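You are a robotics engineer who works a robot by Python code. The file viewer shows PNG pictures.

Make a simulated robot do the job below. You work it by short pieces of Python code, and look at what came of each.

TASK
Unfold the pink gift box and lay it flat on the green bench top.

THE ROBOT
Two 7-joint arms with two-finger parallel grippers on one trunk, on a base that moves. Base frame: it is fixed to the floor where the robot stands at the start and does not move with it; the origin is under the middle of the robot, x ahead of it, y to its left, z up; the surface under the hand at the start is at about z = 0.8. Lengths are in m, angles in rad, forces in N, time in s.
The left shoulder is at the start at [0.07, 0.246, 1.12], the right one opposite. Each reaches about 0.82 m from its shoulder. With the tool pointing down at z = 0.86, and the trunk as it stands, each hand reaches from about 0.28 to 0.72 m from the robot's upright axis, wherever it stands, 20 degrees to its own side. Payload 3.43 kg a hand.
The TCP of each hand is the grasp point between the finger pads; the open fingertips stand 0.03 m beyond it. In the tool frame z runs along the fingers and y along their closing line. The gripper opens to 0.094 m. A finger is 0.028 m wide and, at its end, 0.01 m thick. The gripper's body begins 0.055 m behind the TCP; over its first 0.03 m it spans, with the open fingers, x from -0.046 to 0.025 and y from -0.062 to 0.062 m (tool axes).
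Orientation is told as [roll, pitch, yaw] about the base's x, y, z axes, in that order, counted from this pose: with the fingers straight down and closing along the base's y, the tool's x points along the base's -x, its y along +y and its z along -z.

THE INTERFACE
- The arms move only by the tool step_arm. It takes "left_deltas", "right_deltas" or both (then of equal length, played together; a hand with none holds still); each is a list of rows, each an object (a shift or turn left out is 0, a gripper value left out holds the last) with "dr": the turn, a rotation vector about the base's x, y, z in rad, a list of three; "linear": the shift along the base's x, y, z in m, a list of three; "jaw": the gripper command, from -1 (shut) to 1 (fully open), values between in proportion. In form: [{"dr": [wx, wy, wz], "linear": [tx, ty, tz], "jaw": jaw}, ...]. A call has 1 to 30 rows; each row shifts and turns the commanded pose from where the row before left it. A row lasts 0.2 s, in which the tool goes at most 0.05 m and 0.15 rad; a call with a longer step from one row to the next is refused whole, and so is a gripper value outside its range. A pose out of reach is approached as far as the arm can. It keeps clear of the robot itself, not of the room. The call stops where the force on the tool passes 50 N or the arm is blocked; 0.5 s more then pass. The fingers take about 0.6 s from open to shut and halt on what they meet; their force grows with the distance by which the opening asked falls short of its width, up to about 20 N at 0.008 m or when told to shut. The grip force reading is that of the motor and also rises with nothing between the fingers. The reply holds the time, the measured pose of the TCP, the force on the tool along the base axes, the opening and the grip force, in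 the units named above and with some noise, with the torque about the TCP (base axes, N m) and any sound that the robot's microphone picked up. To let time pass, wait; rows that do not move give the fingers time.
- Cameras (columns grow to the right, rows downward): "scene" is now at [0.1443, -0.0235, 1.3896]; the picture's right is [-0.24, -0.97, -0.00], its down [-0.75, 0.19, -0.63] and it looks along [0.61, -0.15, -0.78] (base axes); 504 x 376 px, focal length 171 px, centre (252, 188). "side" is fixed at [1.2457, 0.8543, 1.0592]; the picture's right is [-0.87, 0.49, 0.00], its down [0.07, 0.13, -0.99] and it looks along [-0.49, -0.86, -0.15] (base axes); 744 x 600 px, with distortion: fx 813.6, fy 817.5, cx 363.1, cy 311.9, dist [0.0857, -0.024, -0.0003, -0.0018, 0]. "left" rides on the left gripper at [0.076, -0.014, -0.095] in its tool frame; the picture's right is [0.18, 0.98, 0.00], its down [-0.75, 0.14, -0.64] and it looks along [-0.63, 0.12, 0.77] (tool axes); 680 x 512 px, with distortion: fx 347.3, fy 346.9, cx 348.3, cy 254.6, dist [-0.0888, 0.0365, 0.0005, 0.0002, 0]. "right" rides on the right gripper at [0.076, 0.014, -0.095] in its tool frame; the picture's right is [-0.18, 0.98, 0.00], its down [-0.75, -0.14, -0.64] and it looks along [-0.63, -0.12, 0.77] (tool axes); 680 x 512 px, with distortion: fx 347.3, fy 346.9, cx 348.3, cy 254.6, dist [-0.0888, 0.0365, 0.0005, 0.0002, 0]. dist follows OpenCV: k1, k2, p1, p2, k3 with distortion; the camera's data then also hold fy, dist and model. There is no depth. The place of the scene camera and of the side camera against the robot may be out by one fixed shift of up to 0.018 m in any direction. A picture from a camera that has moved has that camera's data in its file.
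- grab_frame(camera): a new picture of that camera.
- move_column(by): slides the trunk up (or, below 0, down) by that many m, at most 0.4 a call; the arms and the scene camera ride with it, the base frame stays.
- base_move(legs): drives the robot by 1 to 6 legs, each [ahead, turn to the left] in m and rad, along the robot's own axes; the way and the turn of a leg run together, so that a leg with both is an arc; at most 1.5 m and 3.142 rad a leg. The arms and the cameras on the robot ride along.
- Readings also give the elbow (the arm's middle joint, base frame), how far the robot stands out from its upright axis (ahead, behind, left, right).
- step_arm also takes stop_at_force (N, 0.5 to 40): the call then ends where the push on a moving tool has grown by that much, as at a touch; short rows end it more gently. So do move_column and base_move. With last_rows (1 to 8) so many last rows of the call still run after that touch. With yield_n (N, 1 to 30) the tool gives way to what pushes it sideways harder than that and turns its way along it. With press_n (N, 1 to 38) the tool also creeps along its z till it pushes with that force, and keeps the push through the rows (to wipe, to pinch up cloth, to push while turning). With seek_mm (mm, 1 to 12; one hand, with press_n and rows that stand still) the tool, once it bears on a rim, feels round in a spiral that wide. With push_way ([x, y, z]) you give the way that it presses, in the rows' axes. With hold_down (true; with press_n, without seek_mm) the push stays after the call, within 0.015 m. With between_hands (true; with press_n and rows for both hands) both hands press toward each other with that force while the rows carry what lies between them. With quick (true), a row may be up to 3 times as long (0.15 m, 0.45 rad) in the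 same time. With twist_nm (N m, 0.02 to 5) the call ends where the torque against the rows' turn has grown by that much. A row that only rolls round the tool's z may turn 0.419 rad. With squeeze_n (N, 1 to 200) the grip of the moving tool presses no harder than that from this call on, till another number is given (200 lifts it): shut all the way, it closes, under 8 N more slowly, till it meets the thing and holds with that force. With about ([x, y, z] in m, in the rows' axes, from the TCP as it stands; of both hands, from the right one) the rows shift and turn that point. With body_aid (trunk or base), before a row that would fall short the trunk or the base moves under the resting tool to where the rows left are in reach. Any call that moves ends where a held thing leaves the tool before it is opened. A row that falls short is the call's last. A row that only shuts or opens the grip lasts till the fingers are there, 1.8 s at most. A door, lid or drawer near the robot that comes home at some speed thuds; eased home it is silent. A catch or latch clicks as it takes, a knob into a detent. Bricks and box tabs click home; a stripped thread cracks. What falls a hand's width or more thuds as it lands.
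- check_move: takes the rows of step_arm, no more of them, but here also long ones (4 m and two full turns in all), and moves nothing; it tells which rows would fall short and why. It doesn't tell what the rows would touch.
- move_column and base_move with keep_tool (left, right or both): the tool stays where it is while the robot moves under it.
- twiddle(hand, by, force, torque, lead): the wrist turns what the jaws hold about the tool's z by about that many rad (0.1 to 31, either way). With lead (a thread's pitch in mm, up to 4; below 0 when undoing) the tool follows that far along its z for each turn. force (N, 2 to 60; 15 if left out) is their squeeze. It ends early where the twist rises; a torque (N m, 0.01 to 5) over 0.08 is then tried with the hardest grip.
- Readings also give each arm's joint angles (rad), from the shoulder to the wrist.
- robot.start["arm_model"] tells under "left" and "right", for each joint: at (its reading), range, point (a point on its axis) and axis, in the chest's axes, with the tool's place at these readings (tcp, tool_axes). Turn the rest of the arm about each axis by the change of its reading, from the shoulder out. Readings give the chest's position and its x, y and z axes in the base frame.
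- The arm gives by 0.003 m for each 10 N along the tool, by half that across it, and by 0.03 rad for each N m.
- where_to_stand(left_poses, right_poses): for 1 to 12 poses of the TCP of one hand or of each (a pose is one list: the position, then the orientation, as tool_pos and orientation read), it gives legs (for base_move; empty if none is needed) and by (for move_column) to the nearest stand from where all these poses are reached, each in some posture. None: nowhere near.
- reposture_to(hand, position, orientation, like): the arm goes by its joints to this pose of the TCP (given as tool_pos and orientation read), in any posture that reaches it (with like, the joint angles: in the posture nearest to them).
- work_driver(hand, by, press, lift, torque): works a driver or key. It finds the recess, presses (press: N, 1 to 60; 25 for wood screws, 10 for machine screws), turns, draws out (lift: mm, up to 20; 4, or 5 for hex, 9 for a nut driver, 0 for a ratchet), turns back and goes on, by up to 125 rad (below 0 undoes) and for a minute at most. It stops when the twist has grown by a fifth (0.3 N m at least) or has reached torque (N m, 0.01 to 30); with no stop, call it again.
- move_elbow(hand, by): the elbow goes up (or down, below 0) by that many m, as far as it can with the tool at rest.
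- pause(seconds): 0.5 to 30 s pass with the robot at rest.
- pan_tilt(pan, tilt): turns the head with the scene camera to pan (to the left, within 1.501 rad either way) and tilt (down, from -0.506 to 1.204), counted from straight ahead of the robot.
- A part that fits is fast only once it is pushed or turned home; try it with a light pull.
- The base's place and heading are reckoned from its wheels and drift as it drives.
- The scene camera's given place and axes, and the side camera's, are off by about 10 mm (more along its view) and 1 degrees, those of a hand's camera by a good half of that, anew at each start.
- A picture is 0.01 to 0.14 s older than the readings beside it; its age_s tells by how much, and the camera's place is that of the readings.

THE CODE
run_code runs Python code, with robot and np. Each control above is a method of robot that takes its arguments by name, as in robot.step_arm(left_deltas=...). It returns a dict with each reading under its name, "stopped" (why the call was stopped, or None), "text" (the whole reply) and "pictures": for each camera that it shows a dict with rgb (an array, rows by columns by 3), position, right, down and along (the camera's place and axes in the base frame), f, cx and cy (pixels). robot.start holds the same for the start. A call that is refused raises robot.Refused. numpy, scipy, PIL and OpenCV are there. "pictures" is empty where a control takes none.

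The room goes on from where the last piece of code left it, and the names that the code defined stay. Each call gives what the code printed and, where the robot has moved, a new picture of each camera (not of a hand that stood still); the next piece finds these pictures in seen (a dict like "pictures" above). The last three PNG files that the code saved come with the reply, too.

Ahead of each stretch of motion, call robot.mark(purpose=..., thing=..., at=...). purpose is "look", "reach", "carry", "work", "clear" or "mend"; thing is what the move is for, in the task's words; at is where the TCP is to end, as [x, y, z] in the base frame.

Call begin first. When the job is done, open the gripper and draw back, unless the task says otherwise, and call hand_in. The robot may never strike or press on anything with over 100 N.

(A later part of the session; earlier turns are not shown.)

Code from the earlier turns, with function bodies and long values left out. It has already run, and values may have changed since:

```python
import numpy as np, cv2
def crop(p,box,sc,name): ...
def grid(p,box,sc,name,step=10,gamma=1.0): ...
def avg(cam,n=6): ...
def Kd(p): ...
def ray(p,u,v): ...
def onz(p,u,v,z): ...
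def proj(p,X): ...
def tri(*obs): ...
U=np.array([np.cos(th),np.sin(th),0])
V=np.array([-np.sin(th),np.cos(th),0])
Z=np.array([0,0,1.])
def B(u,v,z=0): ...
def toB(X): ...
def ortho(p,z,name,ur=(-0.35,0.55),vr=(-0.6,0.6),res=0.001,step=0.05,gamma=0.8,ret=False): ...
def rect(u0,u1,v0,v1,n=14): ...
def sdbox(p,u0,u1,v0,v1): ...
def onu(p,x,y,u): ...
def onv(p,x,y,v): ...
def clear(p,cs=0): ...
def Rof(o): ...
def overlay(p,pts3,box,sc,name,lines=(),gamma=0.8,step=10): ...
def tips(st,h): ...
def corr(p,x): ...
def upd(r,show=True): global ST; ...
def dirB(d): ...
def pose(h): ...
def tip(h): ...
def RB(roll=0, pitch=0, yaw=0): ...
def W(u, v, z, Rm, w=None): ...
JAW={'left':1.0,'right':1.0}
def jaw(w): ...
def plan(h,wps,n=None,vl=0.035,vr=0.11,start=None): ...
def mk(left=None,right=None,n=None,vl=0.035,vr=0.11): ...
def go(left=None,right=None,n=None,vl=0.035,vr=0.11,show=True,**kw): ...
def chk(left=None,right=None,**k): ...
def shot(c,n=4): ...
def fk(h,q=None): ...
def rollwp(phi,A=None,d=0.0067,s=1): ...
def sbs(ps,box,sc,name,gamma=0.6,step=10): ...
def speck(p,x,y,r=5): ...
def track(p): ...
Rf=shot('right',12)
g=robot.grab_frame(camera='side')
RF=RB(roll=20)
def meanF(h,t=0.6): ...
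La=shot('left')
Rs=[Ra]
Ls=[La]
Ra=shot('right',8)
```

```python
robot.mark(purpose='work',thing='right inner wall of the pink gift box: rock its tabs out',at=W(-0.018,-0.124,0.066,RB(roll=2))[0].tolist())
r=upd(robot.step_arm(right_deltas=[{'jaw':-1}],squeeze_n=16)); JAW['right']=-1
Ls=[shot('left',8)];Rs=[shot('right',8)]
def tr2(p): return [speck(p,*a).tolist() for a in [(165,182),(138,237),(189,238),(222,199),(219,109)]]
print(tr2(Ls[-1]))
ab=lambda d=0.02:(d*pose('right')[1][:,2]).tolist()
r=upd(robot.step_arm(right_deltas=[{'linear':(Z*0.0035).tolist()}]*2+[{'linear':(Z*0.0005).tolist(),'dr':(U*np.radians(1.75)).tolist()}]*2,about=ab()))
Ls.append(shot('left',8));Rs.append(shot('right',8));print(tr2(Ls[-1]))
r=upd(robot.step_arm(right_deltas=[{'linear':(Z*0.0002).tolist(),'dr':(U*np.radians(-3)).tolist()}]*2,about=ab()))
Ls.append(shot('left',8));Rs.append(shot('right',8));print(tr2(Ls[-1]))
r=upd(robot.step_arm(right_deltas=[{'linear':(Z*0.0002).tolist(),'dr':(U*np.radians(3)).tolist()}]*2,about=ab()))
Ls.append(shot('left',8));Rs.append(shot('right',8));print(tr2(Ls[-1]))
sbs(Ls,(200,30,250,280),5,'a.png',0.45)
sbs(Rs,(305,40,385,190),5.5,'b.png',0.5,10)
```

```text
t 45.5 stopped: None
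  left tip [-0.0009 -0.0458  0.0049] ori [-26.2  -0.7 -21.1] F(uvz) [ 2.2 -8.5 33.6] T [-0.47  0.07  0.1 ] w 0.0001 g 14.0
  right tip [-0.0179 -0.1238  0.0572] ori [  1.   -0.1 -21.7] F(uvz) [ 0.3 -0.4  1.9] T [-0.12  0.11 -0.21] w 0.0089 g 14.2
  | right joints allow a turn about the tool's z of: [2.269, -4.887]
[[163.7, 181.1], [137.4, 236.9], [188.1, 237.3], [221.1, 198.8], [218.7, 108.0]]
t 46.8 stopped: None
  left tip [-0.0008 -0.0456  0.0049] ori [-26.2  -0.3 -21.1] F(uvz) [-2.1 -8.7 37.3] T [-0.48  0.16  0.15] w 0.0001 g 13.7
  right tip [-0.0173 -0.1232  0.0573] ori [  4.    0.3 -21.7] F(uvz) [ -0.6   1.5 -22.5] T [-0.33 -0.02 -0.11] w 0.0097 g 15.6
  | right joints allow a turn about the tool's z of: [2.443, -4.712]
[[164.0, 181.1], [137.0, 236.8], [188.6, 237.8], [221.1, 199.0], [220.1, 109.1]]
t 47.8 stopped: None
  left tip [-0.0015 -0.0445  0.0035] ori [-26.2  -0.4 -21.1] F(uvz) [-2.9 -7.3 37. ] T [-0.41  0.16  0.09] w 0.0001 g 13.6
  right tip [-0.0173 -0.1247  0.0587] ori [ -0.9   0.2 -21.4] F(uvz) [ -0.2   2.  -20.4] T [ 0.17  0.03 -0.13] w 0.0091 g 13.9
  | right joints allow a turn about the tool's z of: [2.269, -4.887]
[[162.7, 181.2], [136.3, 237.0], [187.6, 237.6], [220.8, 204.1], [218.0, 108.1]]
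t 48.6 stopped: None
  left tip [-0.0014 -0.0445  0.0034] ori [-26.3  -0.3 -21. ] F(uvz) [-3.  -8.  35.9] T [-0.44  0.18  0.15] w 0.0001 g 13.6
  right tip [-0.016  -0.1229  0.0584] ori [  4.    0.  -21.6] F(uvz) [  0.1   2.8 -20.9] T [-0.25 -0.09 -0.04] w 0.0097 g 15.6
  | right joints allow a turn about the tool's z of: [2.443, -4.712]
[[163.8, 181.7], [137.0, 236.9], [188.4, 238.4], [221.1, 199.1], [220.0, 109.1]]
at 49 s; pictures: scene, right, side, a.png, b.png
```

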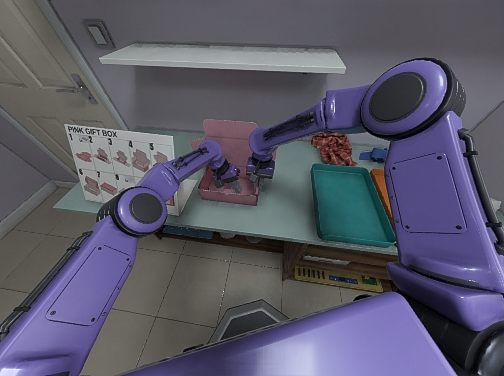

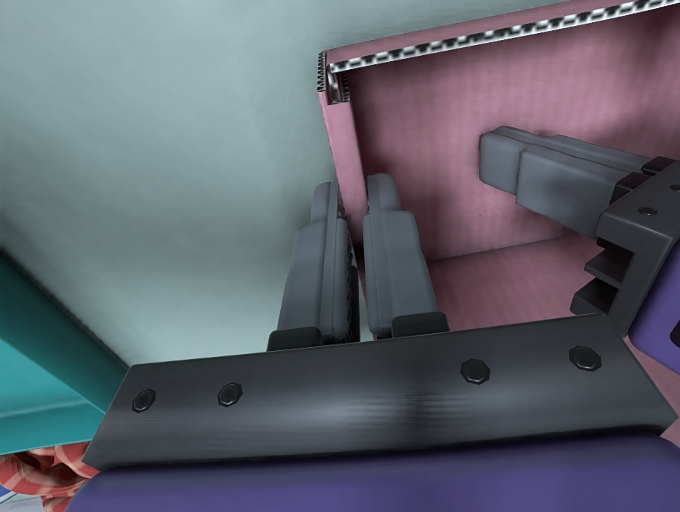

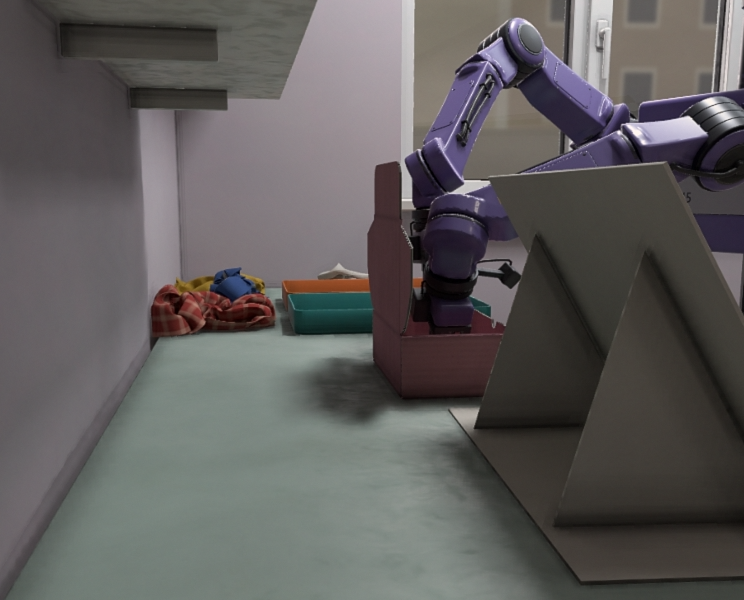

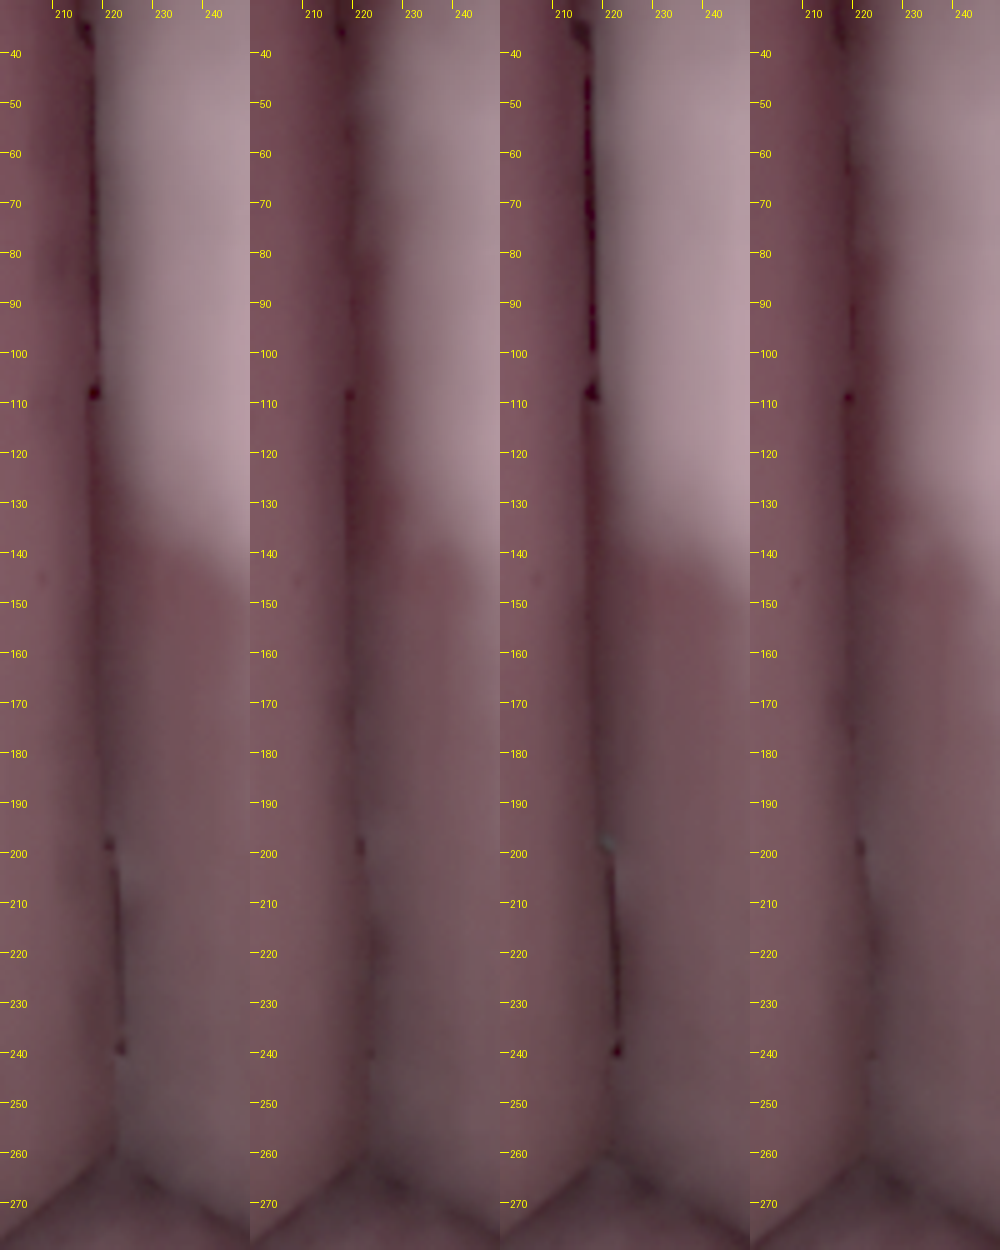

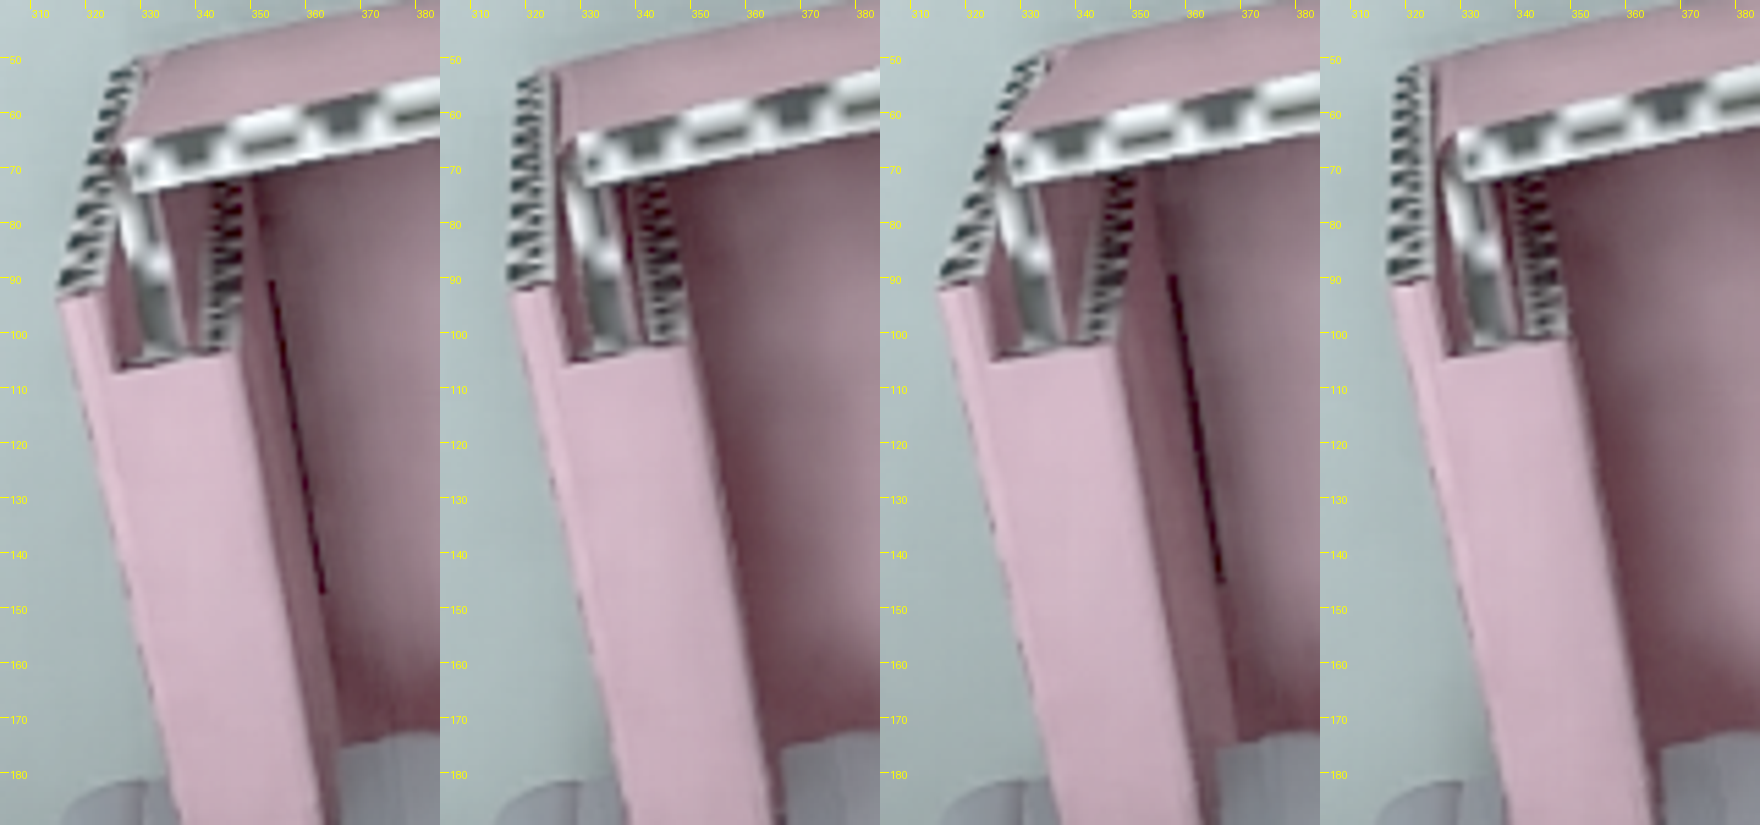

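```python
def rock(h,n,s=1,amp=6,up=0.0007,d=0.02):
    rows=[]
    for i in range(n):
        rows+=[{'linear':(Z*up/4).tolist(),'dr':(U*s*np.radians(-amp/2)).tolist()}]*2+[{'linear':(Z*up/4).tolist(),'dr':(U*s*np.radians(amp/2)).tolist()}]*2
    return upd(robot.step_arm(**{h+'_deltas':rows},about=(d*pose(h)[1][:,2]).tolist()))
r=rock('right',7)
Ls.append(shot('left',8));Rs.append(shot('right',8));print(tr2(Ls[-1]))
sbs([Ls[-2],Ls[-1]],(0,20,260,350),3,'a.png',0.5)
sbs([Rs[-2],Rs[-1]],(305,40,385,190),7,'b.png',0.5,10)
```

```text
t 54.8 stopped: None
  left tip [-0.0014 -0.0444  0.0034] ori [-26.2  -0.4 -21.1] F(uvz) [-1.4 -8.1 34.2] T [-0.44  0.15  0.08] w 0.0001 g 14.0
  right tip [-0.0167 -0.1227  0.0648] ori [  4.    0.1 -21.6] F(uvz) [  0.3   2.4 -18.5] T [-0.14 -0.08 -0.03] w 0.0091 g 15.2
  | right joints allow a turn about the tool's z of: [2.443, -4.712]
[[162.1, 182.8], [135.3, 238.2], [187.4, 239.0], [220.9, 199.1], [219.0, 109.1]]
at 55 s; pictures: scene, right, side, a.png, b.png
```

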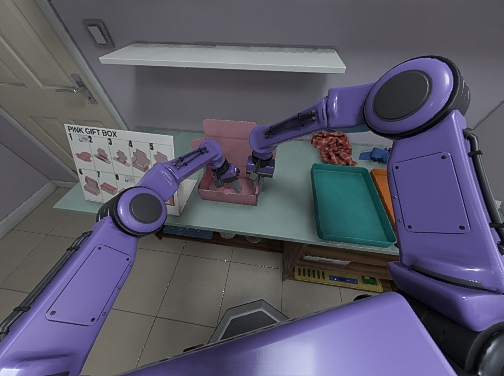

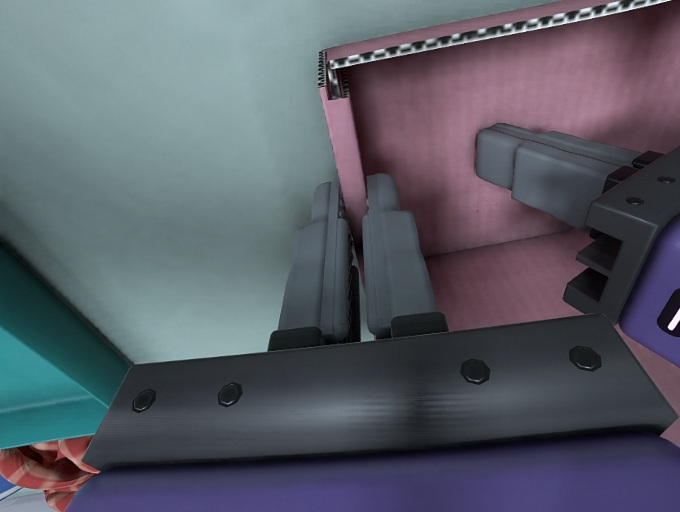

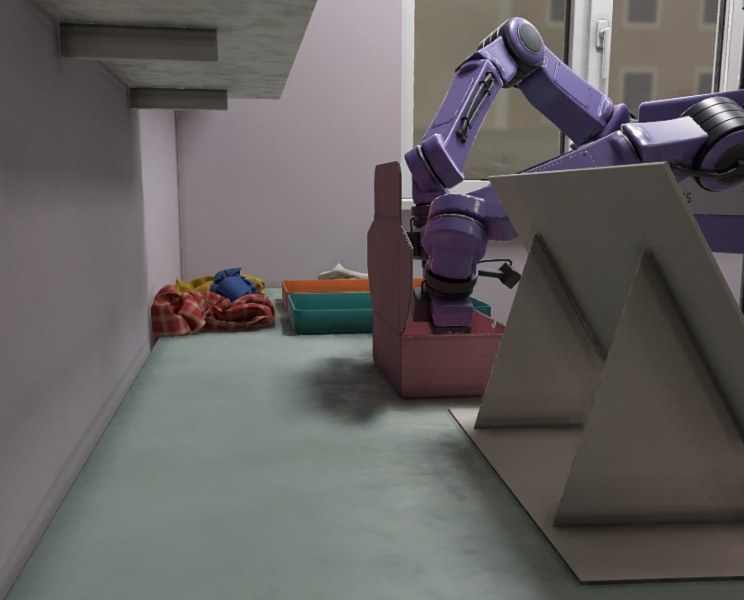

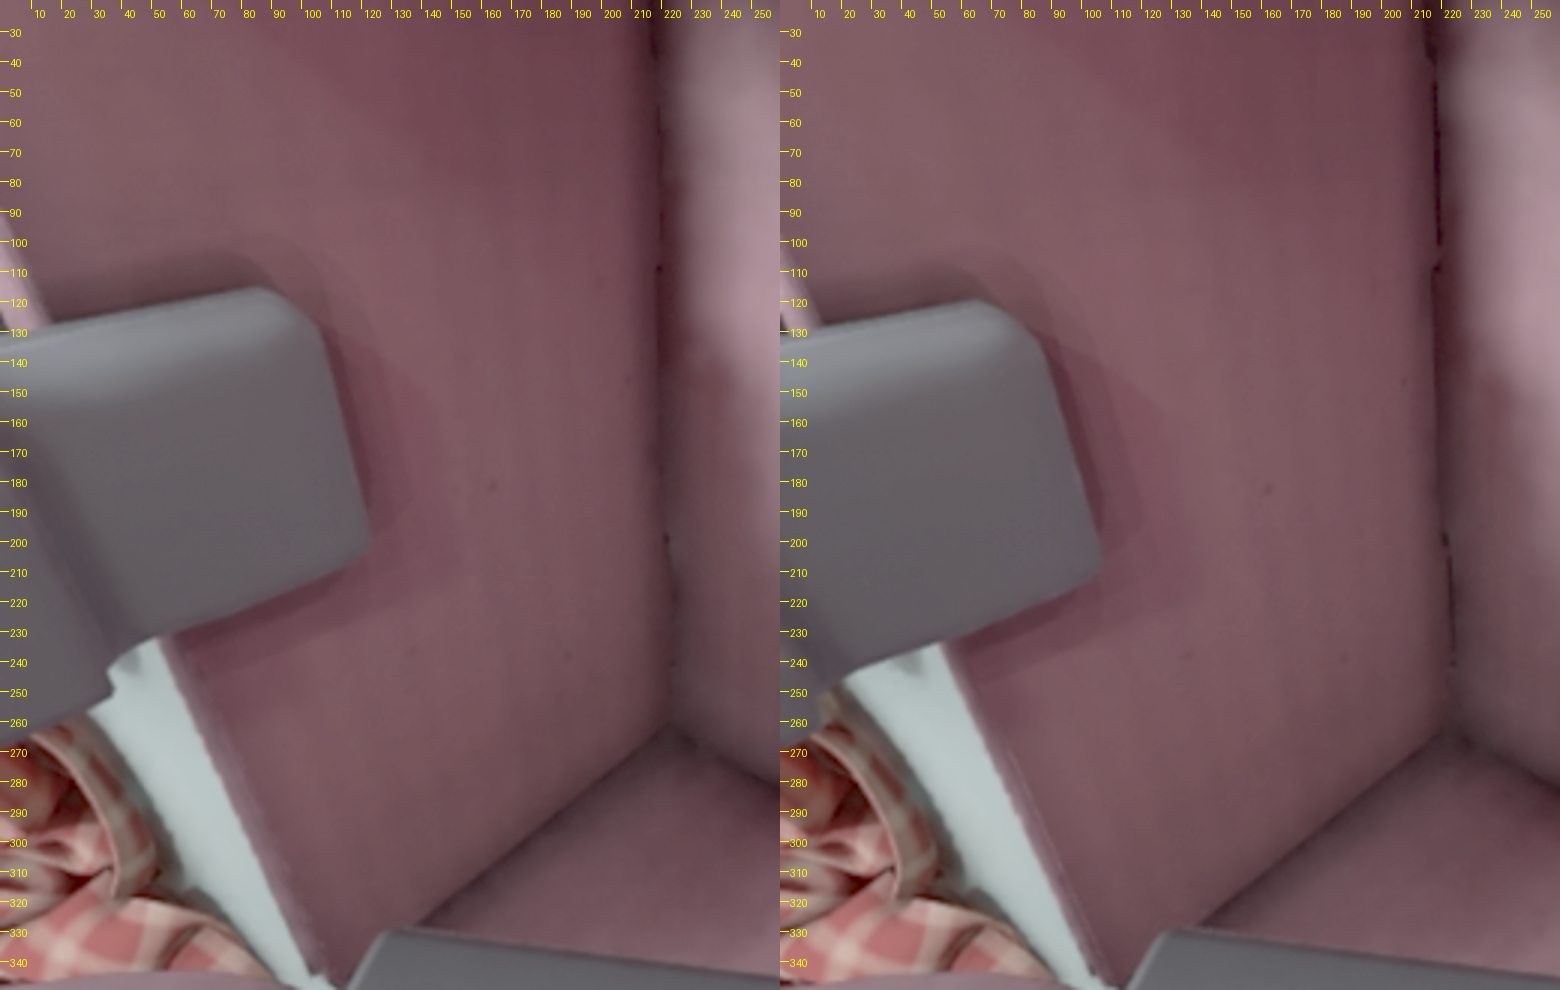

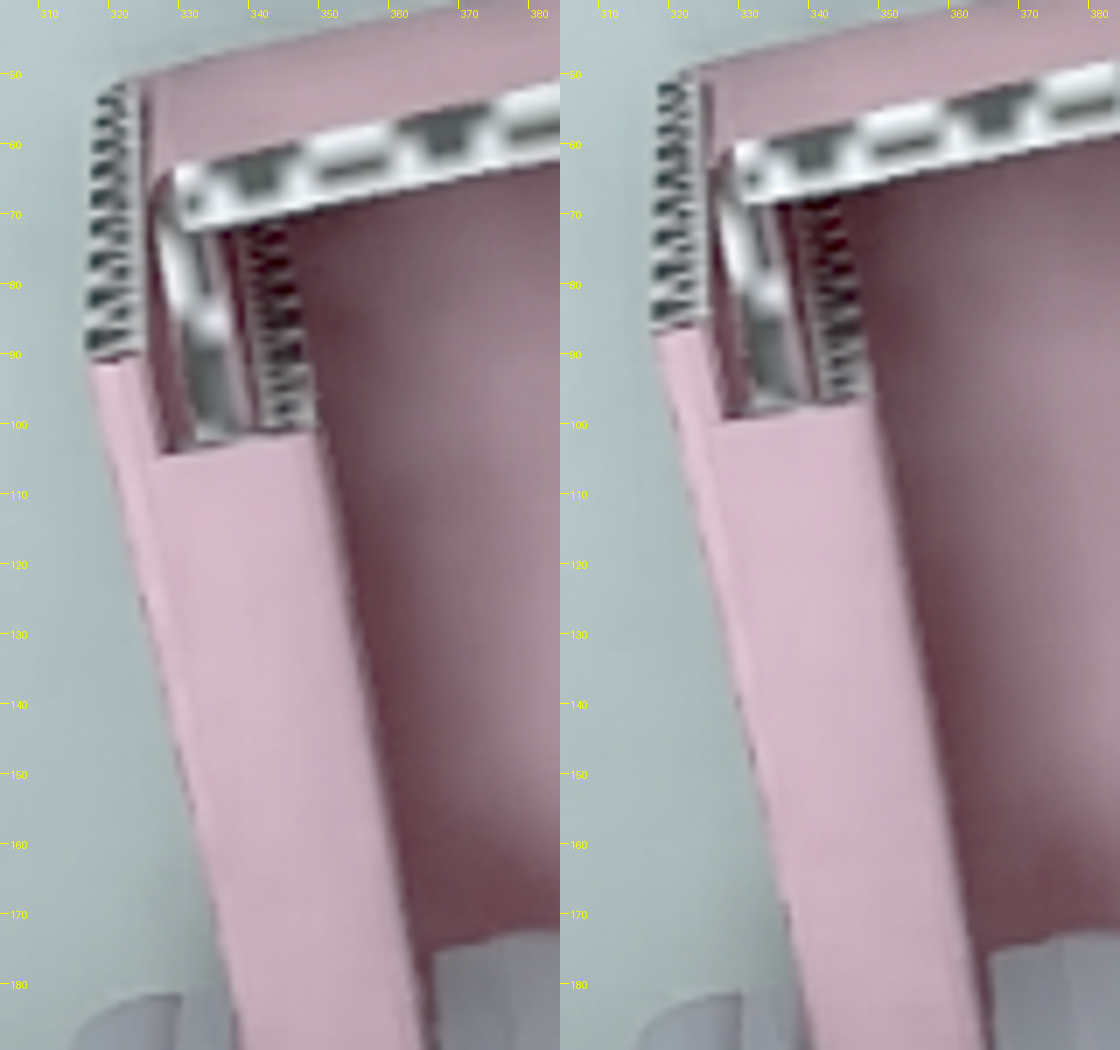

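```python
r=upd(robot.step_arm(right_deltas=[{'jaw':-1,'linear':(Z*0.0008).tolist(),'dr':(U*np.radians(1.0)).tolist()}],squeeze_n=200,about=ab(0.022)),False)
r=rock('right',4,amp=8,up=0.0007,d=0.024)
Ls.append(shot('left',8));Rs.append(shot('right',8))
def tr3(p,ps): return [speck(p,int(round(a[0])),int(round(a[1])),6).tolist() for a in ps]
pp=tr2(Ls[-2]);pp=tr3(Ls[-1],pp);print(pp)
sbs([Ls[-2],Ls[-1]],(0,20,260,350),3,'a.png',0.5)
sbs([Rs[-2],Rs[-1]],(305,40,385,190),7,'b.png',0.5,10)
```

```text
t 59.1 stopped: None
  left tip [-0.0013 -0.0443  0.0034] ori [-26.2  -0.4 -21.1] F(uvz) [-0.9 -9.2 35.6] T [-0.43  0.13  0.04] w 0.0001 g 13.9
  right tip [-0.0165 -0.1232  0.0692] ori [  5.2   0.2 -21.6] F(uvz) [ -0.6   3.2 -19.7] T [-0.09 -0.01  0.01] w 0.0091 g 14.5
  | right joints allow a turn about the tool's z of: [2.443, -4.712]
[[161.2, 183.1], [134.8, 238.9], [186.9, 239.5], [221.0, 199.0], [218.3, 109.1]]
at 59 s; pictures: scene, right, side, a.png, b.png
```

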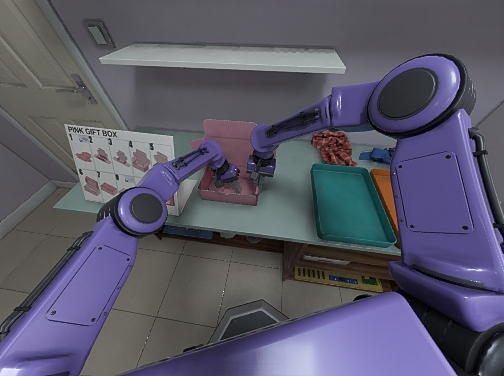

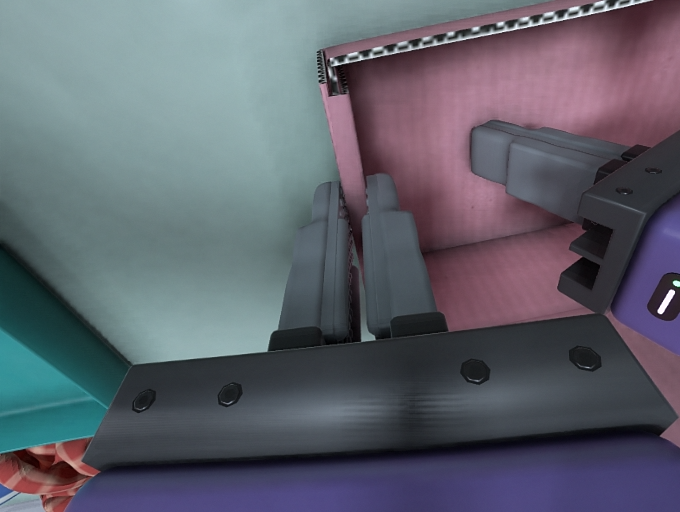

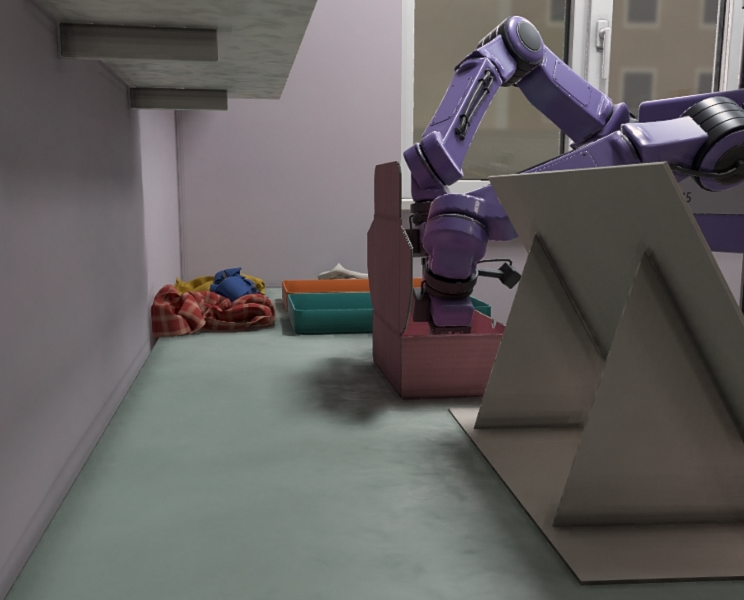

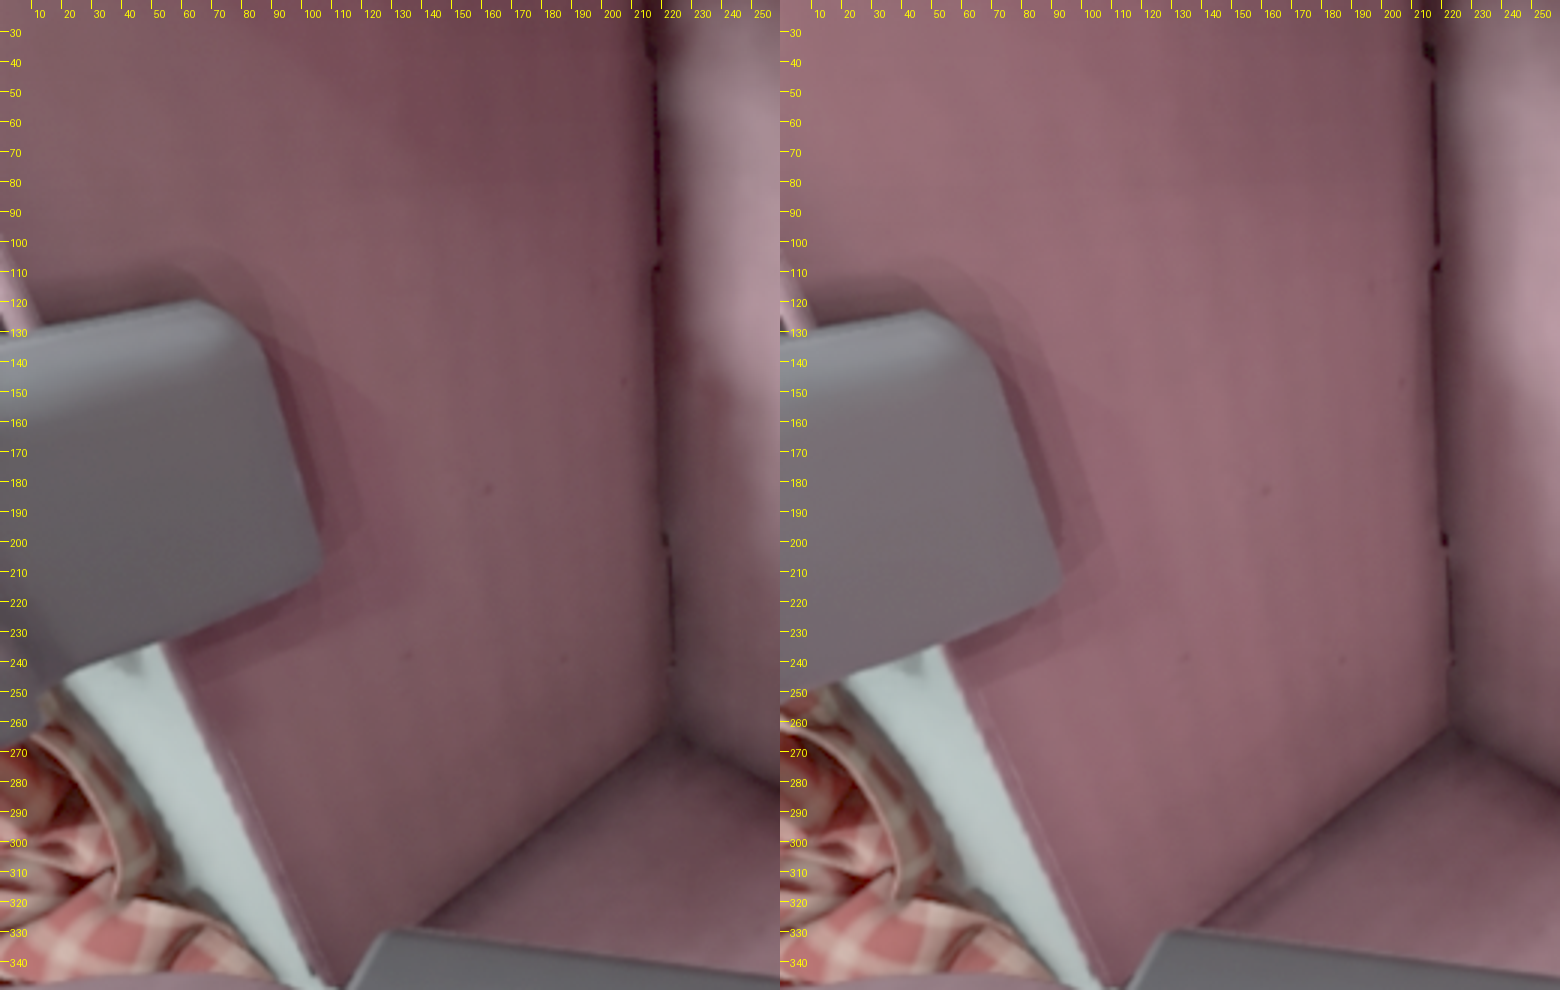

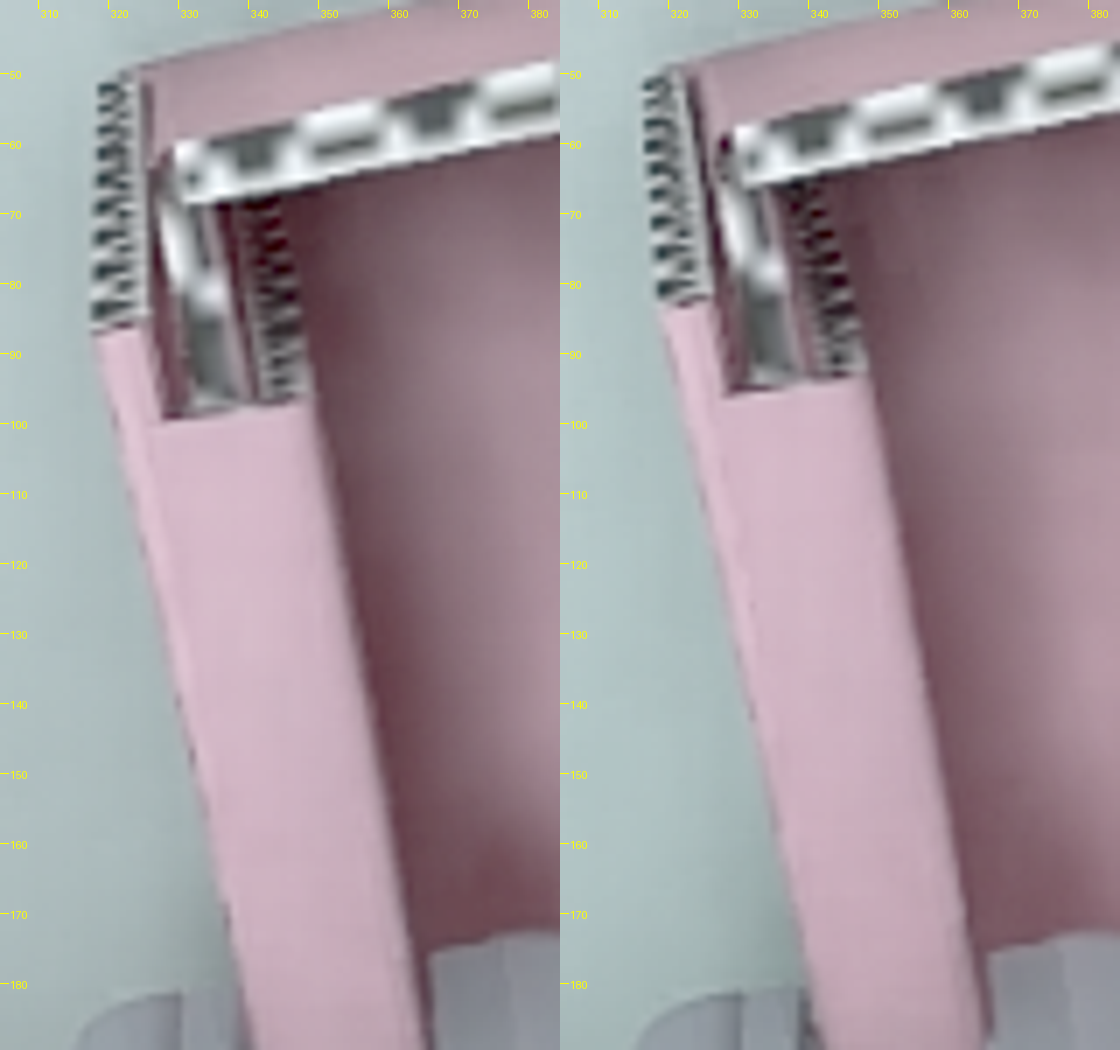

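```python
r=upd(robot.step_arm(right_deltas=[{'linear':(-Z*0.003-V*-0.0005).tolist()},{'linear':(-Z*0.003).tolist(),'jaw':jaw(0.018)}]),False);JAW['right']=jaw(0.018)
go(right=[W(-0.017,-0.1236,0.056,RB(roll=4),0.018)],n=2,show=False)
r=upd(robot.step_arm(right_deltas=[{'jaw':-1}],squeeze_n=200)); JAW['right']=-1
r=upd(robot.step_arm(right_deltas=[{'linear':(Z*0.0037).tolist(),'dr':(U*np.radians(0.5)).tolist()}]*2,about=ab()))
r=rock('right',7,amp=6.5,up=0.0008)
Ls.append(shot('left',8));Rs.append(shot('right',8))
pp=tr3(Ls[-1],pp);print(pp)
sbs([Ls[-2],Ls[-1]],(0,20,260,350),3,'a.png',0.5)
sbs([Rs[-2],Rs[-1]],(305,40,385,190),7,'b.png',0.5,10)
```

```text
t 61.8 stopped: None
  left tip [-0.0014 -0.0443  0.0035] ori [-26.1  -0.7 -21.1] F(uvz) [ 1.  -7.  35.6] T [-0.37  0.11  0.04] w 0.0001 g 13.5
  right tip [-0.0165 -0.1231  0.0571] ori [  3.7   0.1 -21.5] F(uvz) [-0.   2.8  0.5] T [-0.26 -0.16 -0.03] w 0.0093 g 20.0
  | right joints allow a turn about the tool's z of: [2.443, -4.712]
t 62.5 stopped: None
  left tip [-0.0014 -0.0444  0.0034] ori [-26.3  -0.5 -21.1] F(uvz) [-1.7 -6.9 37.8] T [-0.42  0.19  0.06] w 0.0001 g 13.2
  right tip [-0.0165 -0.1231  0.0571] ori [  3.8   0.1 -21.5] F(uvz) [  0.3   5.6 -13.6] T [-0.43 -0.09 -0.02] w 0.0094 g 20.1
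  | right joints allow a turn about the tool's z of: [2.443, -4.712]
t 68.6 stopped: None
  left tip [-0.0008 -0.0428  0.0039] ori [-26.2  -0.5 -21. ] F(uvz) [-0.5 -6.9 35.2] T [-0.42  0.1   0.08] w 0.0001 g 14.0
  right tip [-0.0166 -0.1215  0.0617] ori [  4.4   0.3 -21.4] F(uvz) [ -2.    6.2 -20.7] T [-0.18 -0.07 -0.03] w 0.0089 g 19.7
  | right joints allow a turn about the tool's z of: [2.443, -4.712]
[[160.9, 187.1], [132.1, 242.9], [187.5, 243.9], [223.4, 198.0], [220.3, 115.0]]
at 69 s; pictures: scene, right, side, a.png, b.png
```

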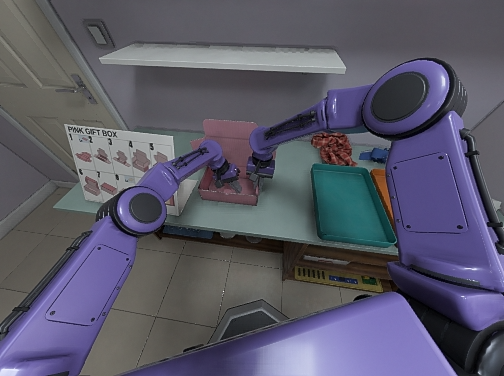

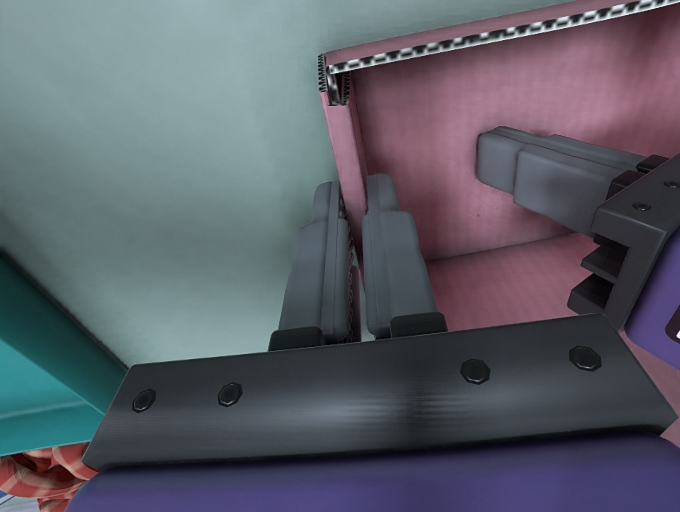

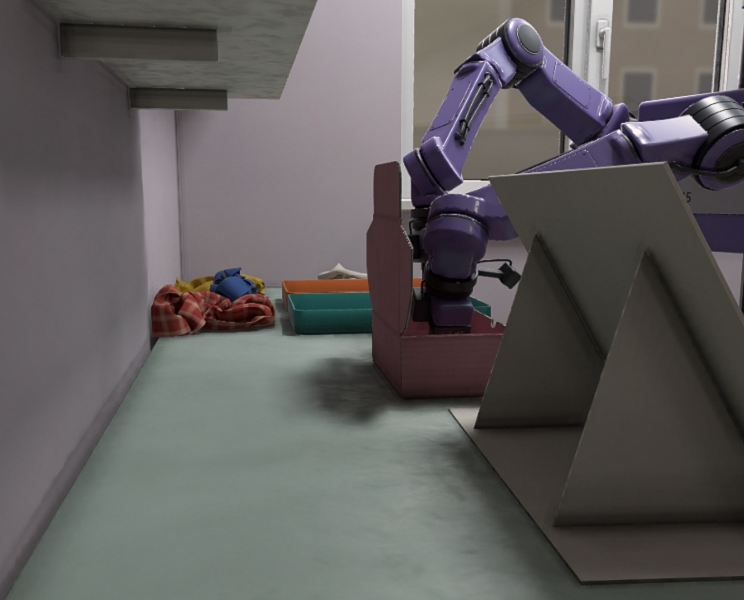

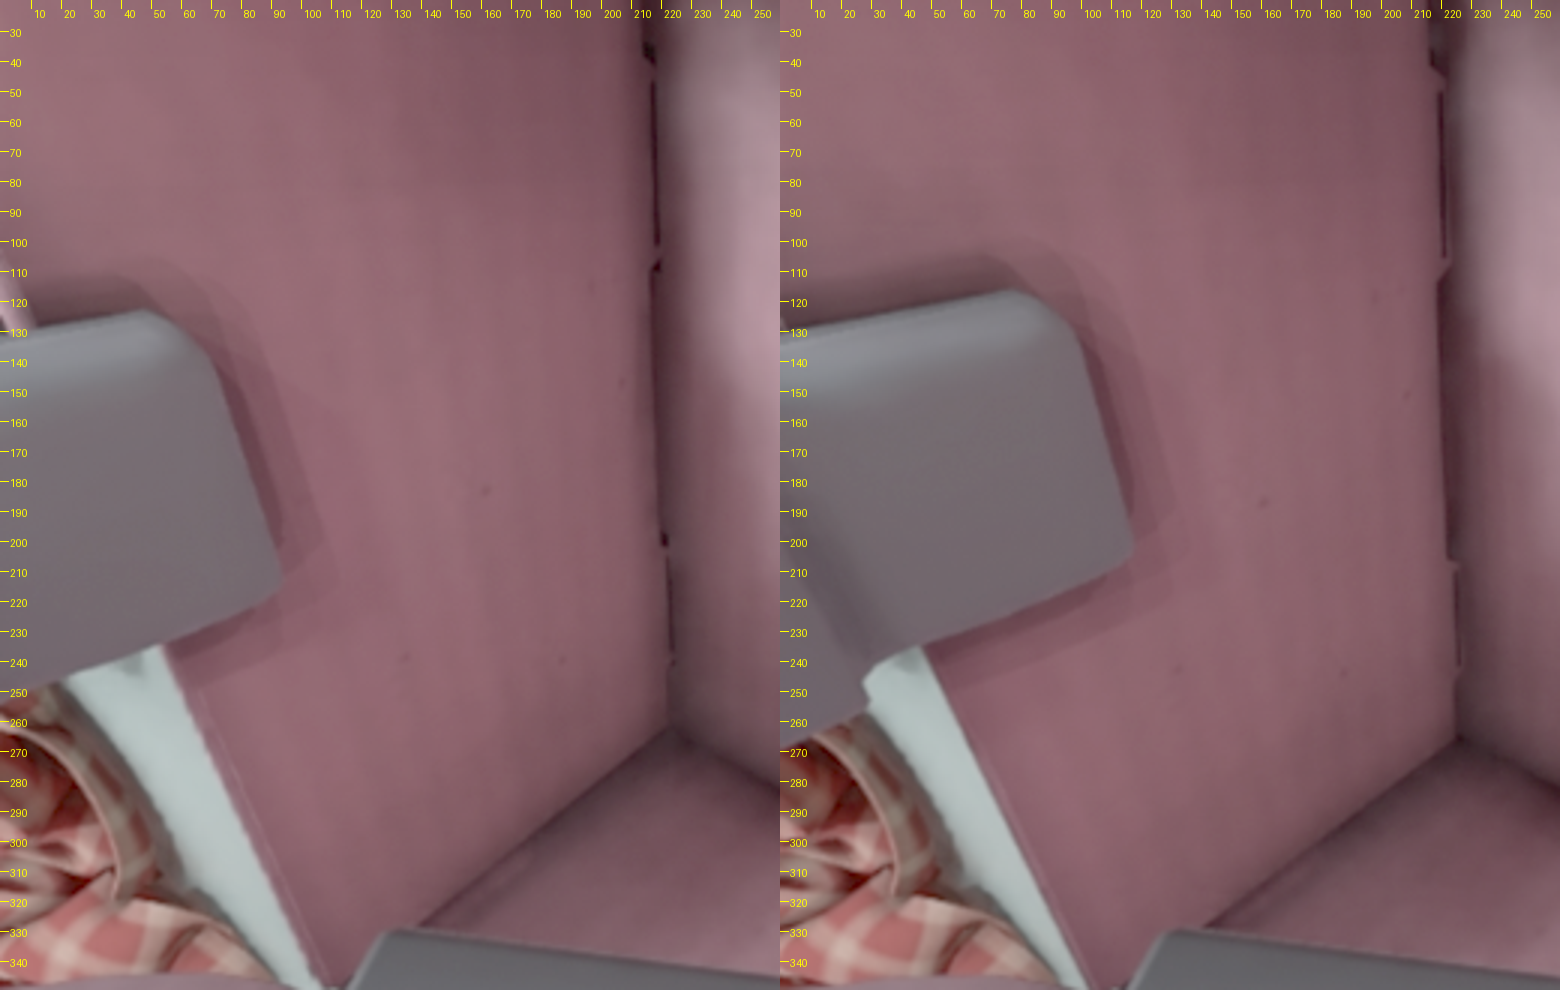

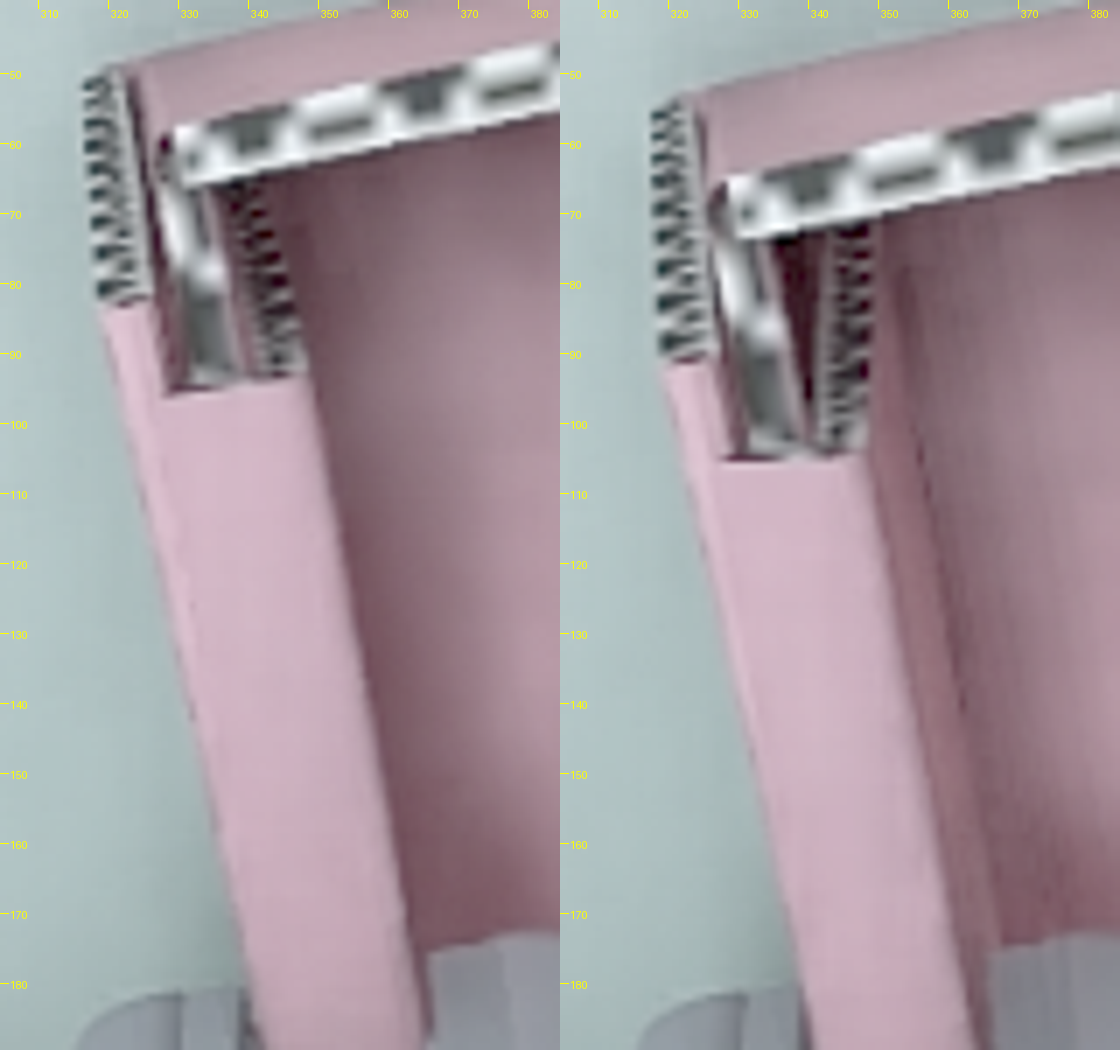

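```python
CMD={'left':None,'right':None}
def mk(left=None,right=None,n=None,vl=0.035,vr=0.11):
    d={h:w for h,w in(('left',left),('right',right)) if w}
    if n is None: n=max(len(plan(h,w,None,vl,vr,CMD[h])) for h,w in d.items())
    return {h+'_deltas':plan(h,w,n,vl,vr,CMD[h]) for h,w in d.items()}
_go=go
def go(left=None,right=None,**kw):
    r=_go(left,right,**kw)
    for h,w in(('left',left),('right',right)):
        if w: CMD[h]=None if r['stopped'] else (np.array(w[-1][0]),w[-1][1])
    return r
CMD['right']=W(-0.017,-0.1234,0.070,RB(roll=5))[:2]
def knuckle(phi,d,c1=-0.126,s=1,u=-0.017,lam=0):
    f=np.radians(phi); w=0.0076+0.0012*np.cos(f)+d*np.sin(f); l=np.radians(lam)
    av=c1-s*0.0012-s*(0.075-d)*np.sin(l); az=0.001+(0.075-d)*np.cos(l)
    return W(u,av+s*np.cos(f)*w/2,az+np.sin(f)*w/2,RB(roll=s*phi))
robot.mark(purpose='work',thing='right inner wall of the pink gift box: swing it up',at=knuckle(35,0.008)[0].tolist())
r=go(right=[knuckle(a,0.008) for a in (12,20,28,35)],n=8,squeeze_n=15)
Ls.append(shot('left',4));Rs.append(shot('right',4))
grid(Rs[-1],(230,20,520,300),3.5,'b.png',10,0.6)
grid(Ls[-1],(0,0,420,380),2.5,'a.png',20,0.6)
```

```text
t 70.7 stopped: None
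  left tip [-0.0007 -0.0428  0.0039] ori [-26.2  -0.7 -21.1] F(uvz) [ 2.  -5.7 34.2] T [-0.41  0.08  0.05] w 0.0001 g 13.1
  right tip [-0.0159 -0.1226  0.0647] ori [ 34.    0.3 -21.2] F(uvz) [ -3.    1.4 -14.7] T [-0.46  0.05 -0.08] w 0.0163 g 19.5
  | right joints allow a turn about the tool's z of: [3.142, -4.363]
at 71 s; pictures: scene, right, side, b.png, a.png
```

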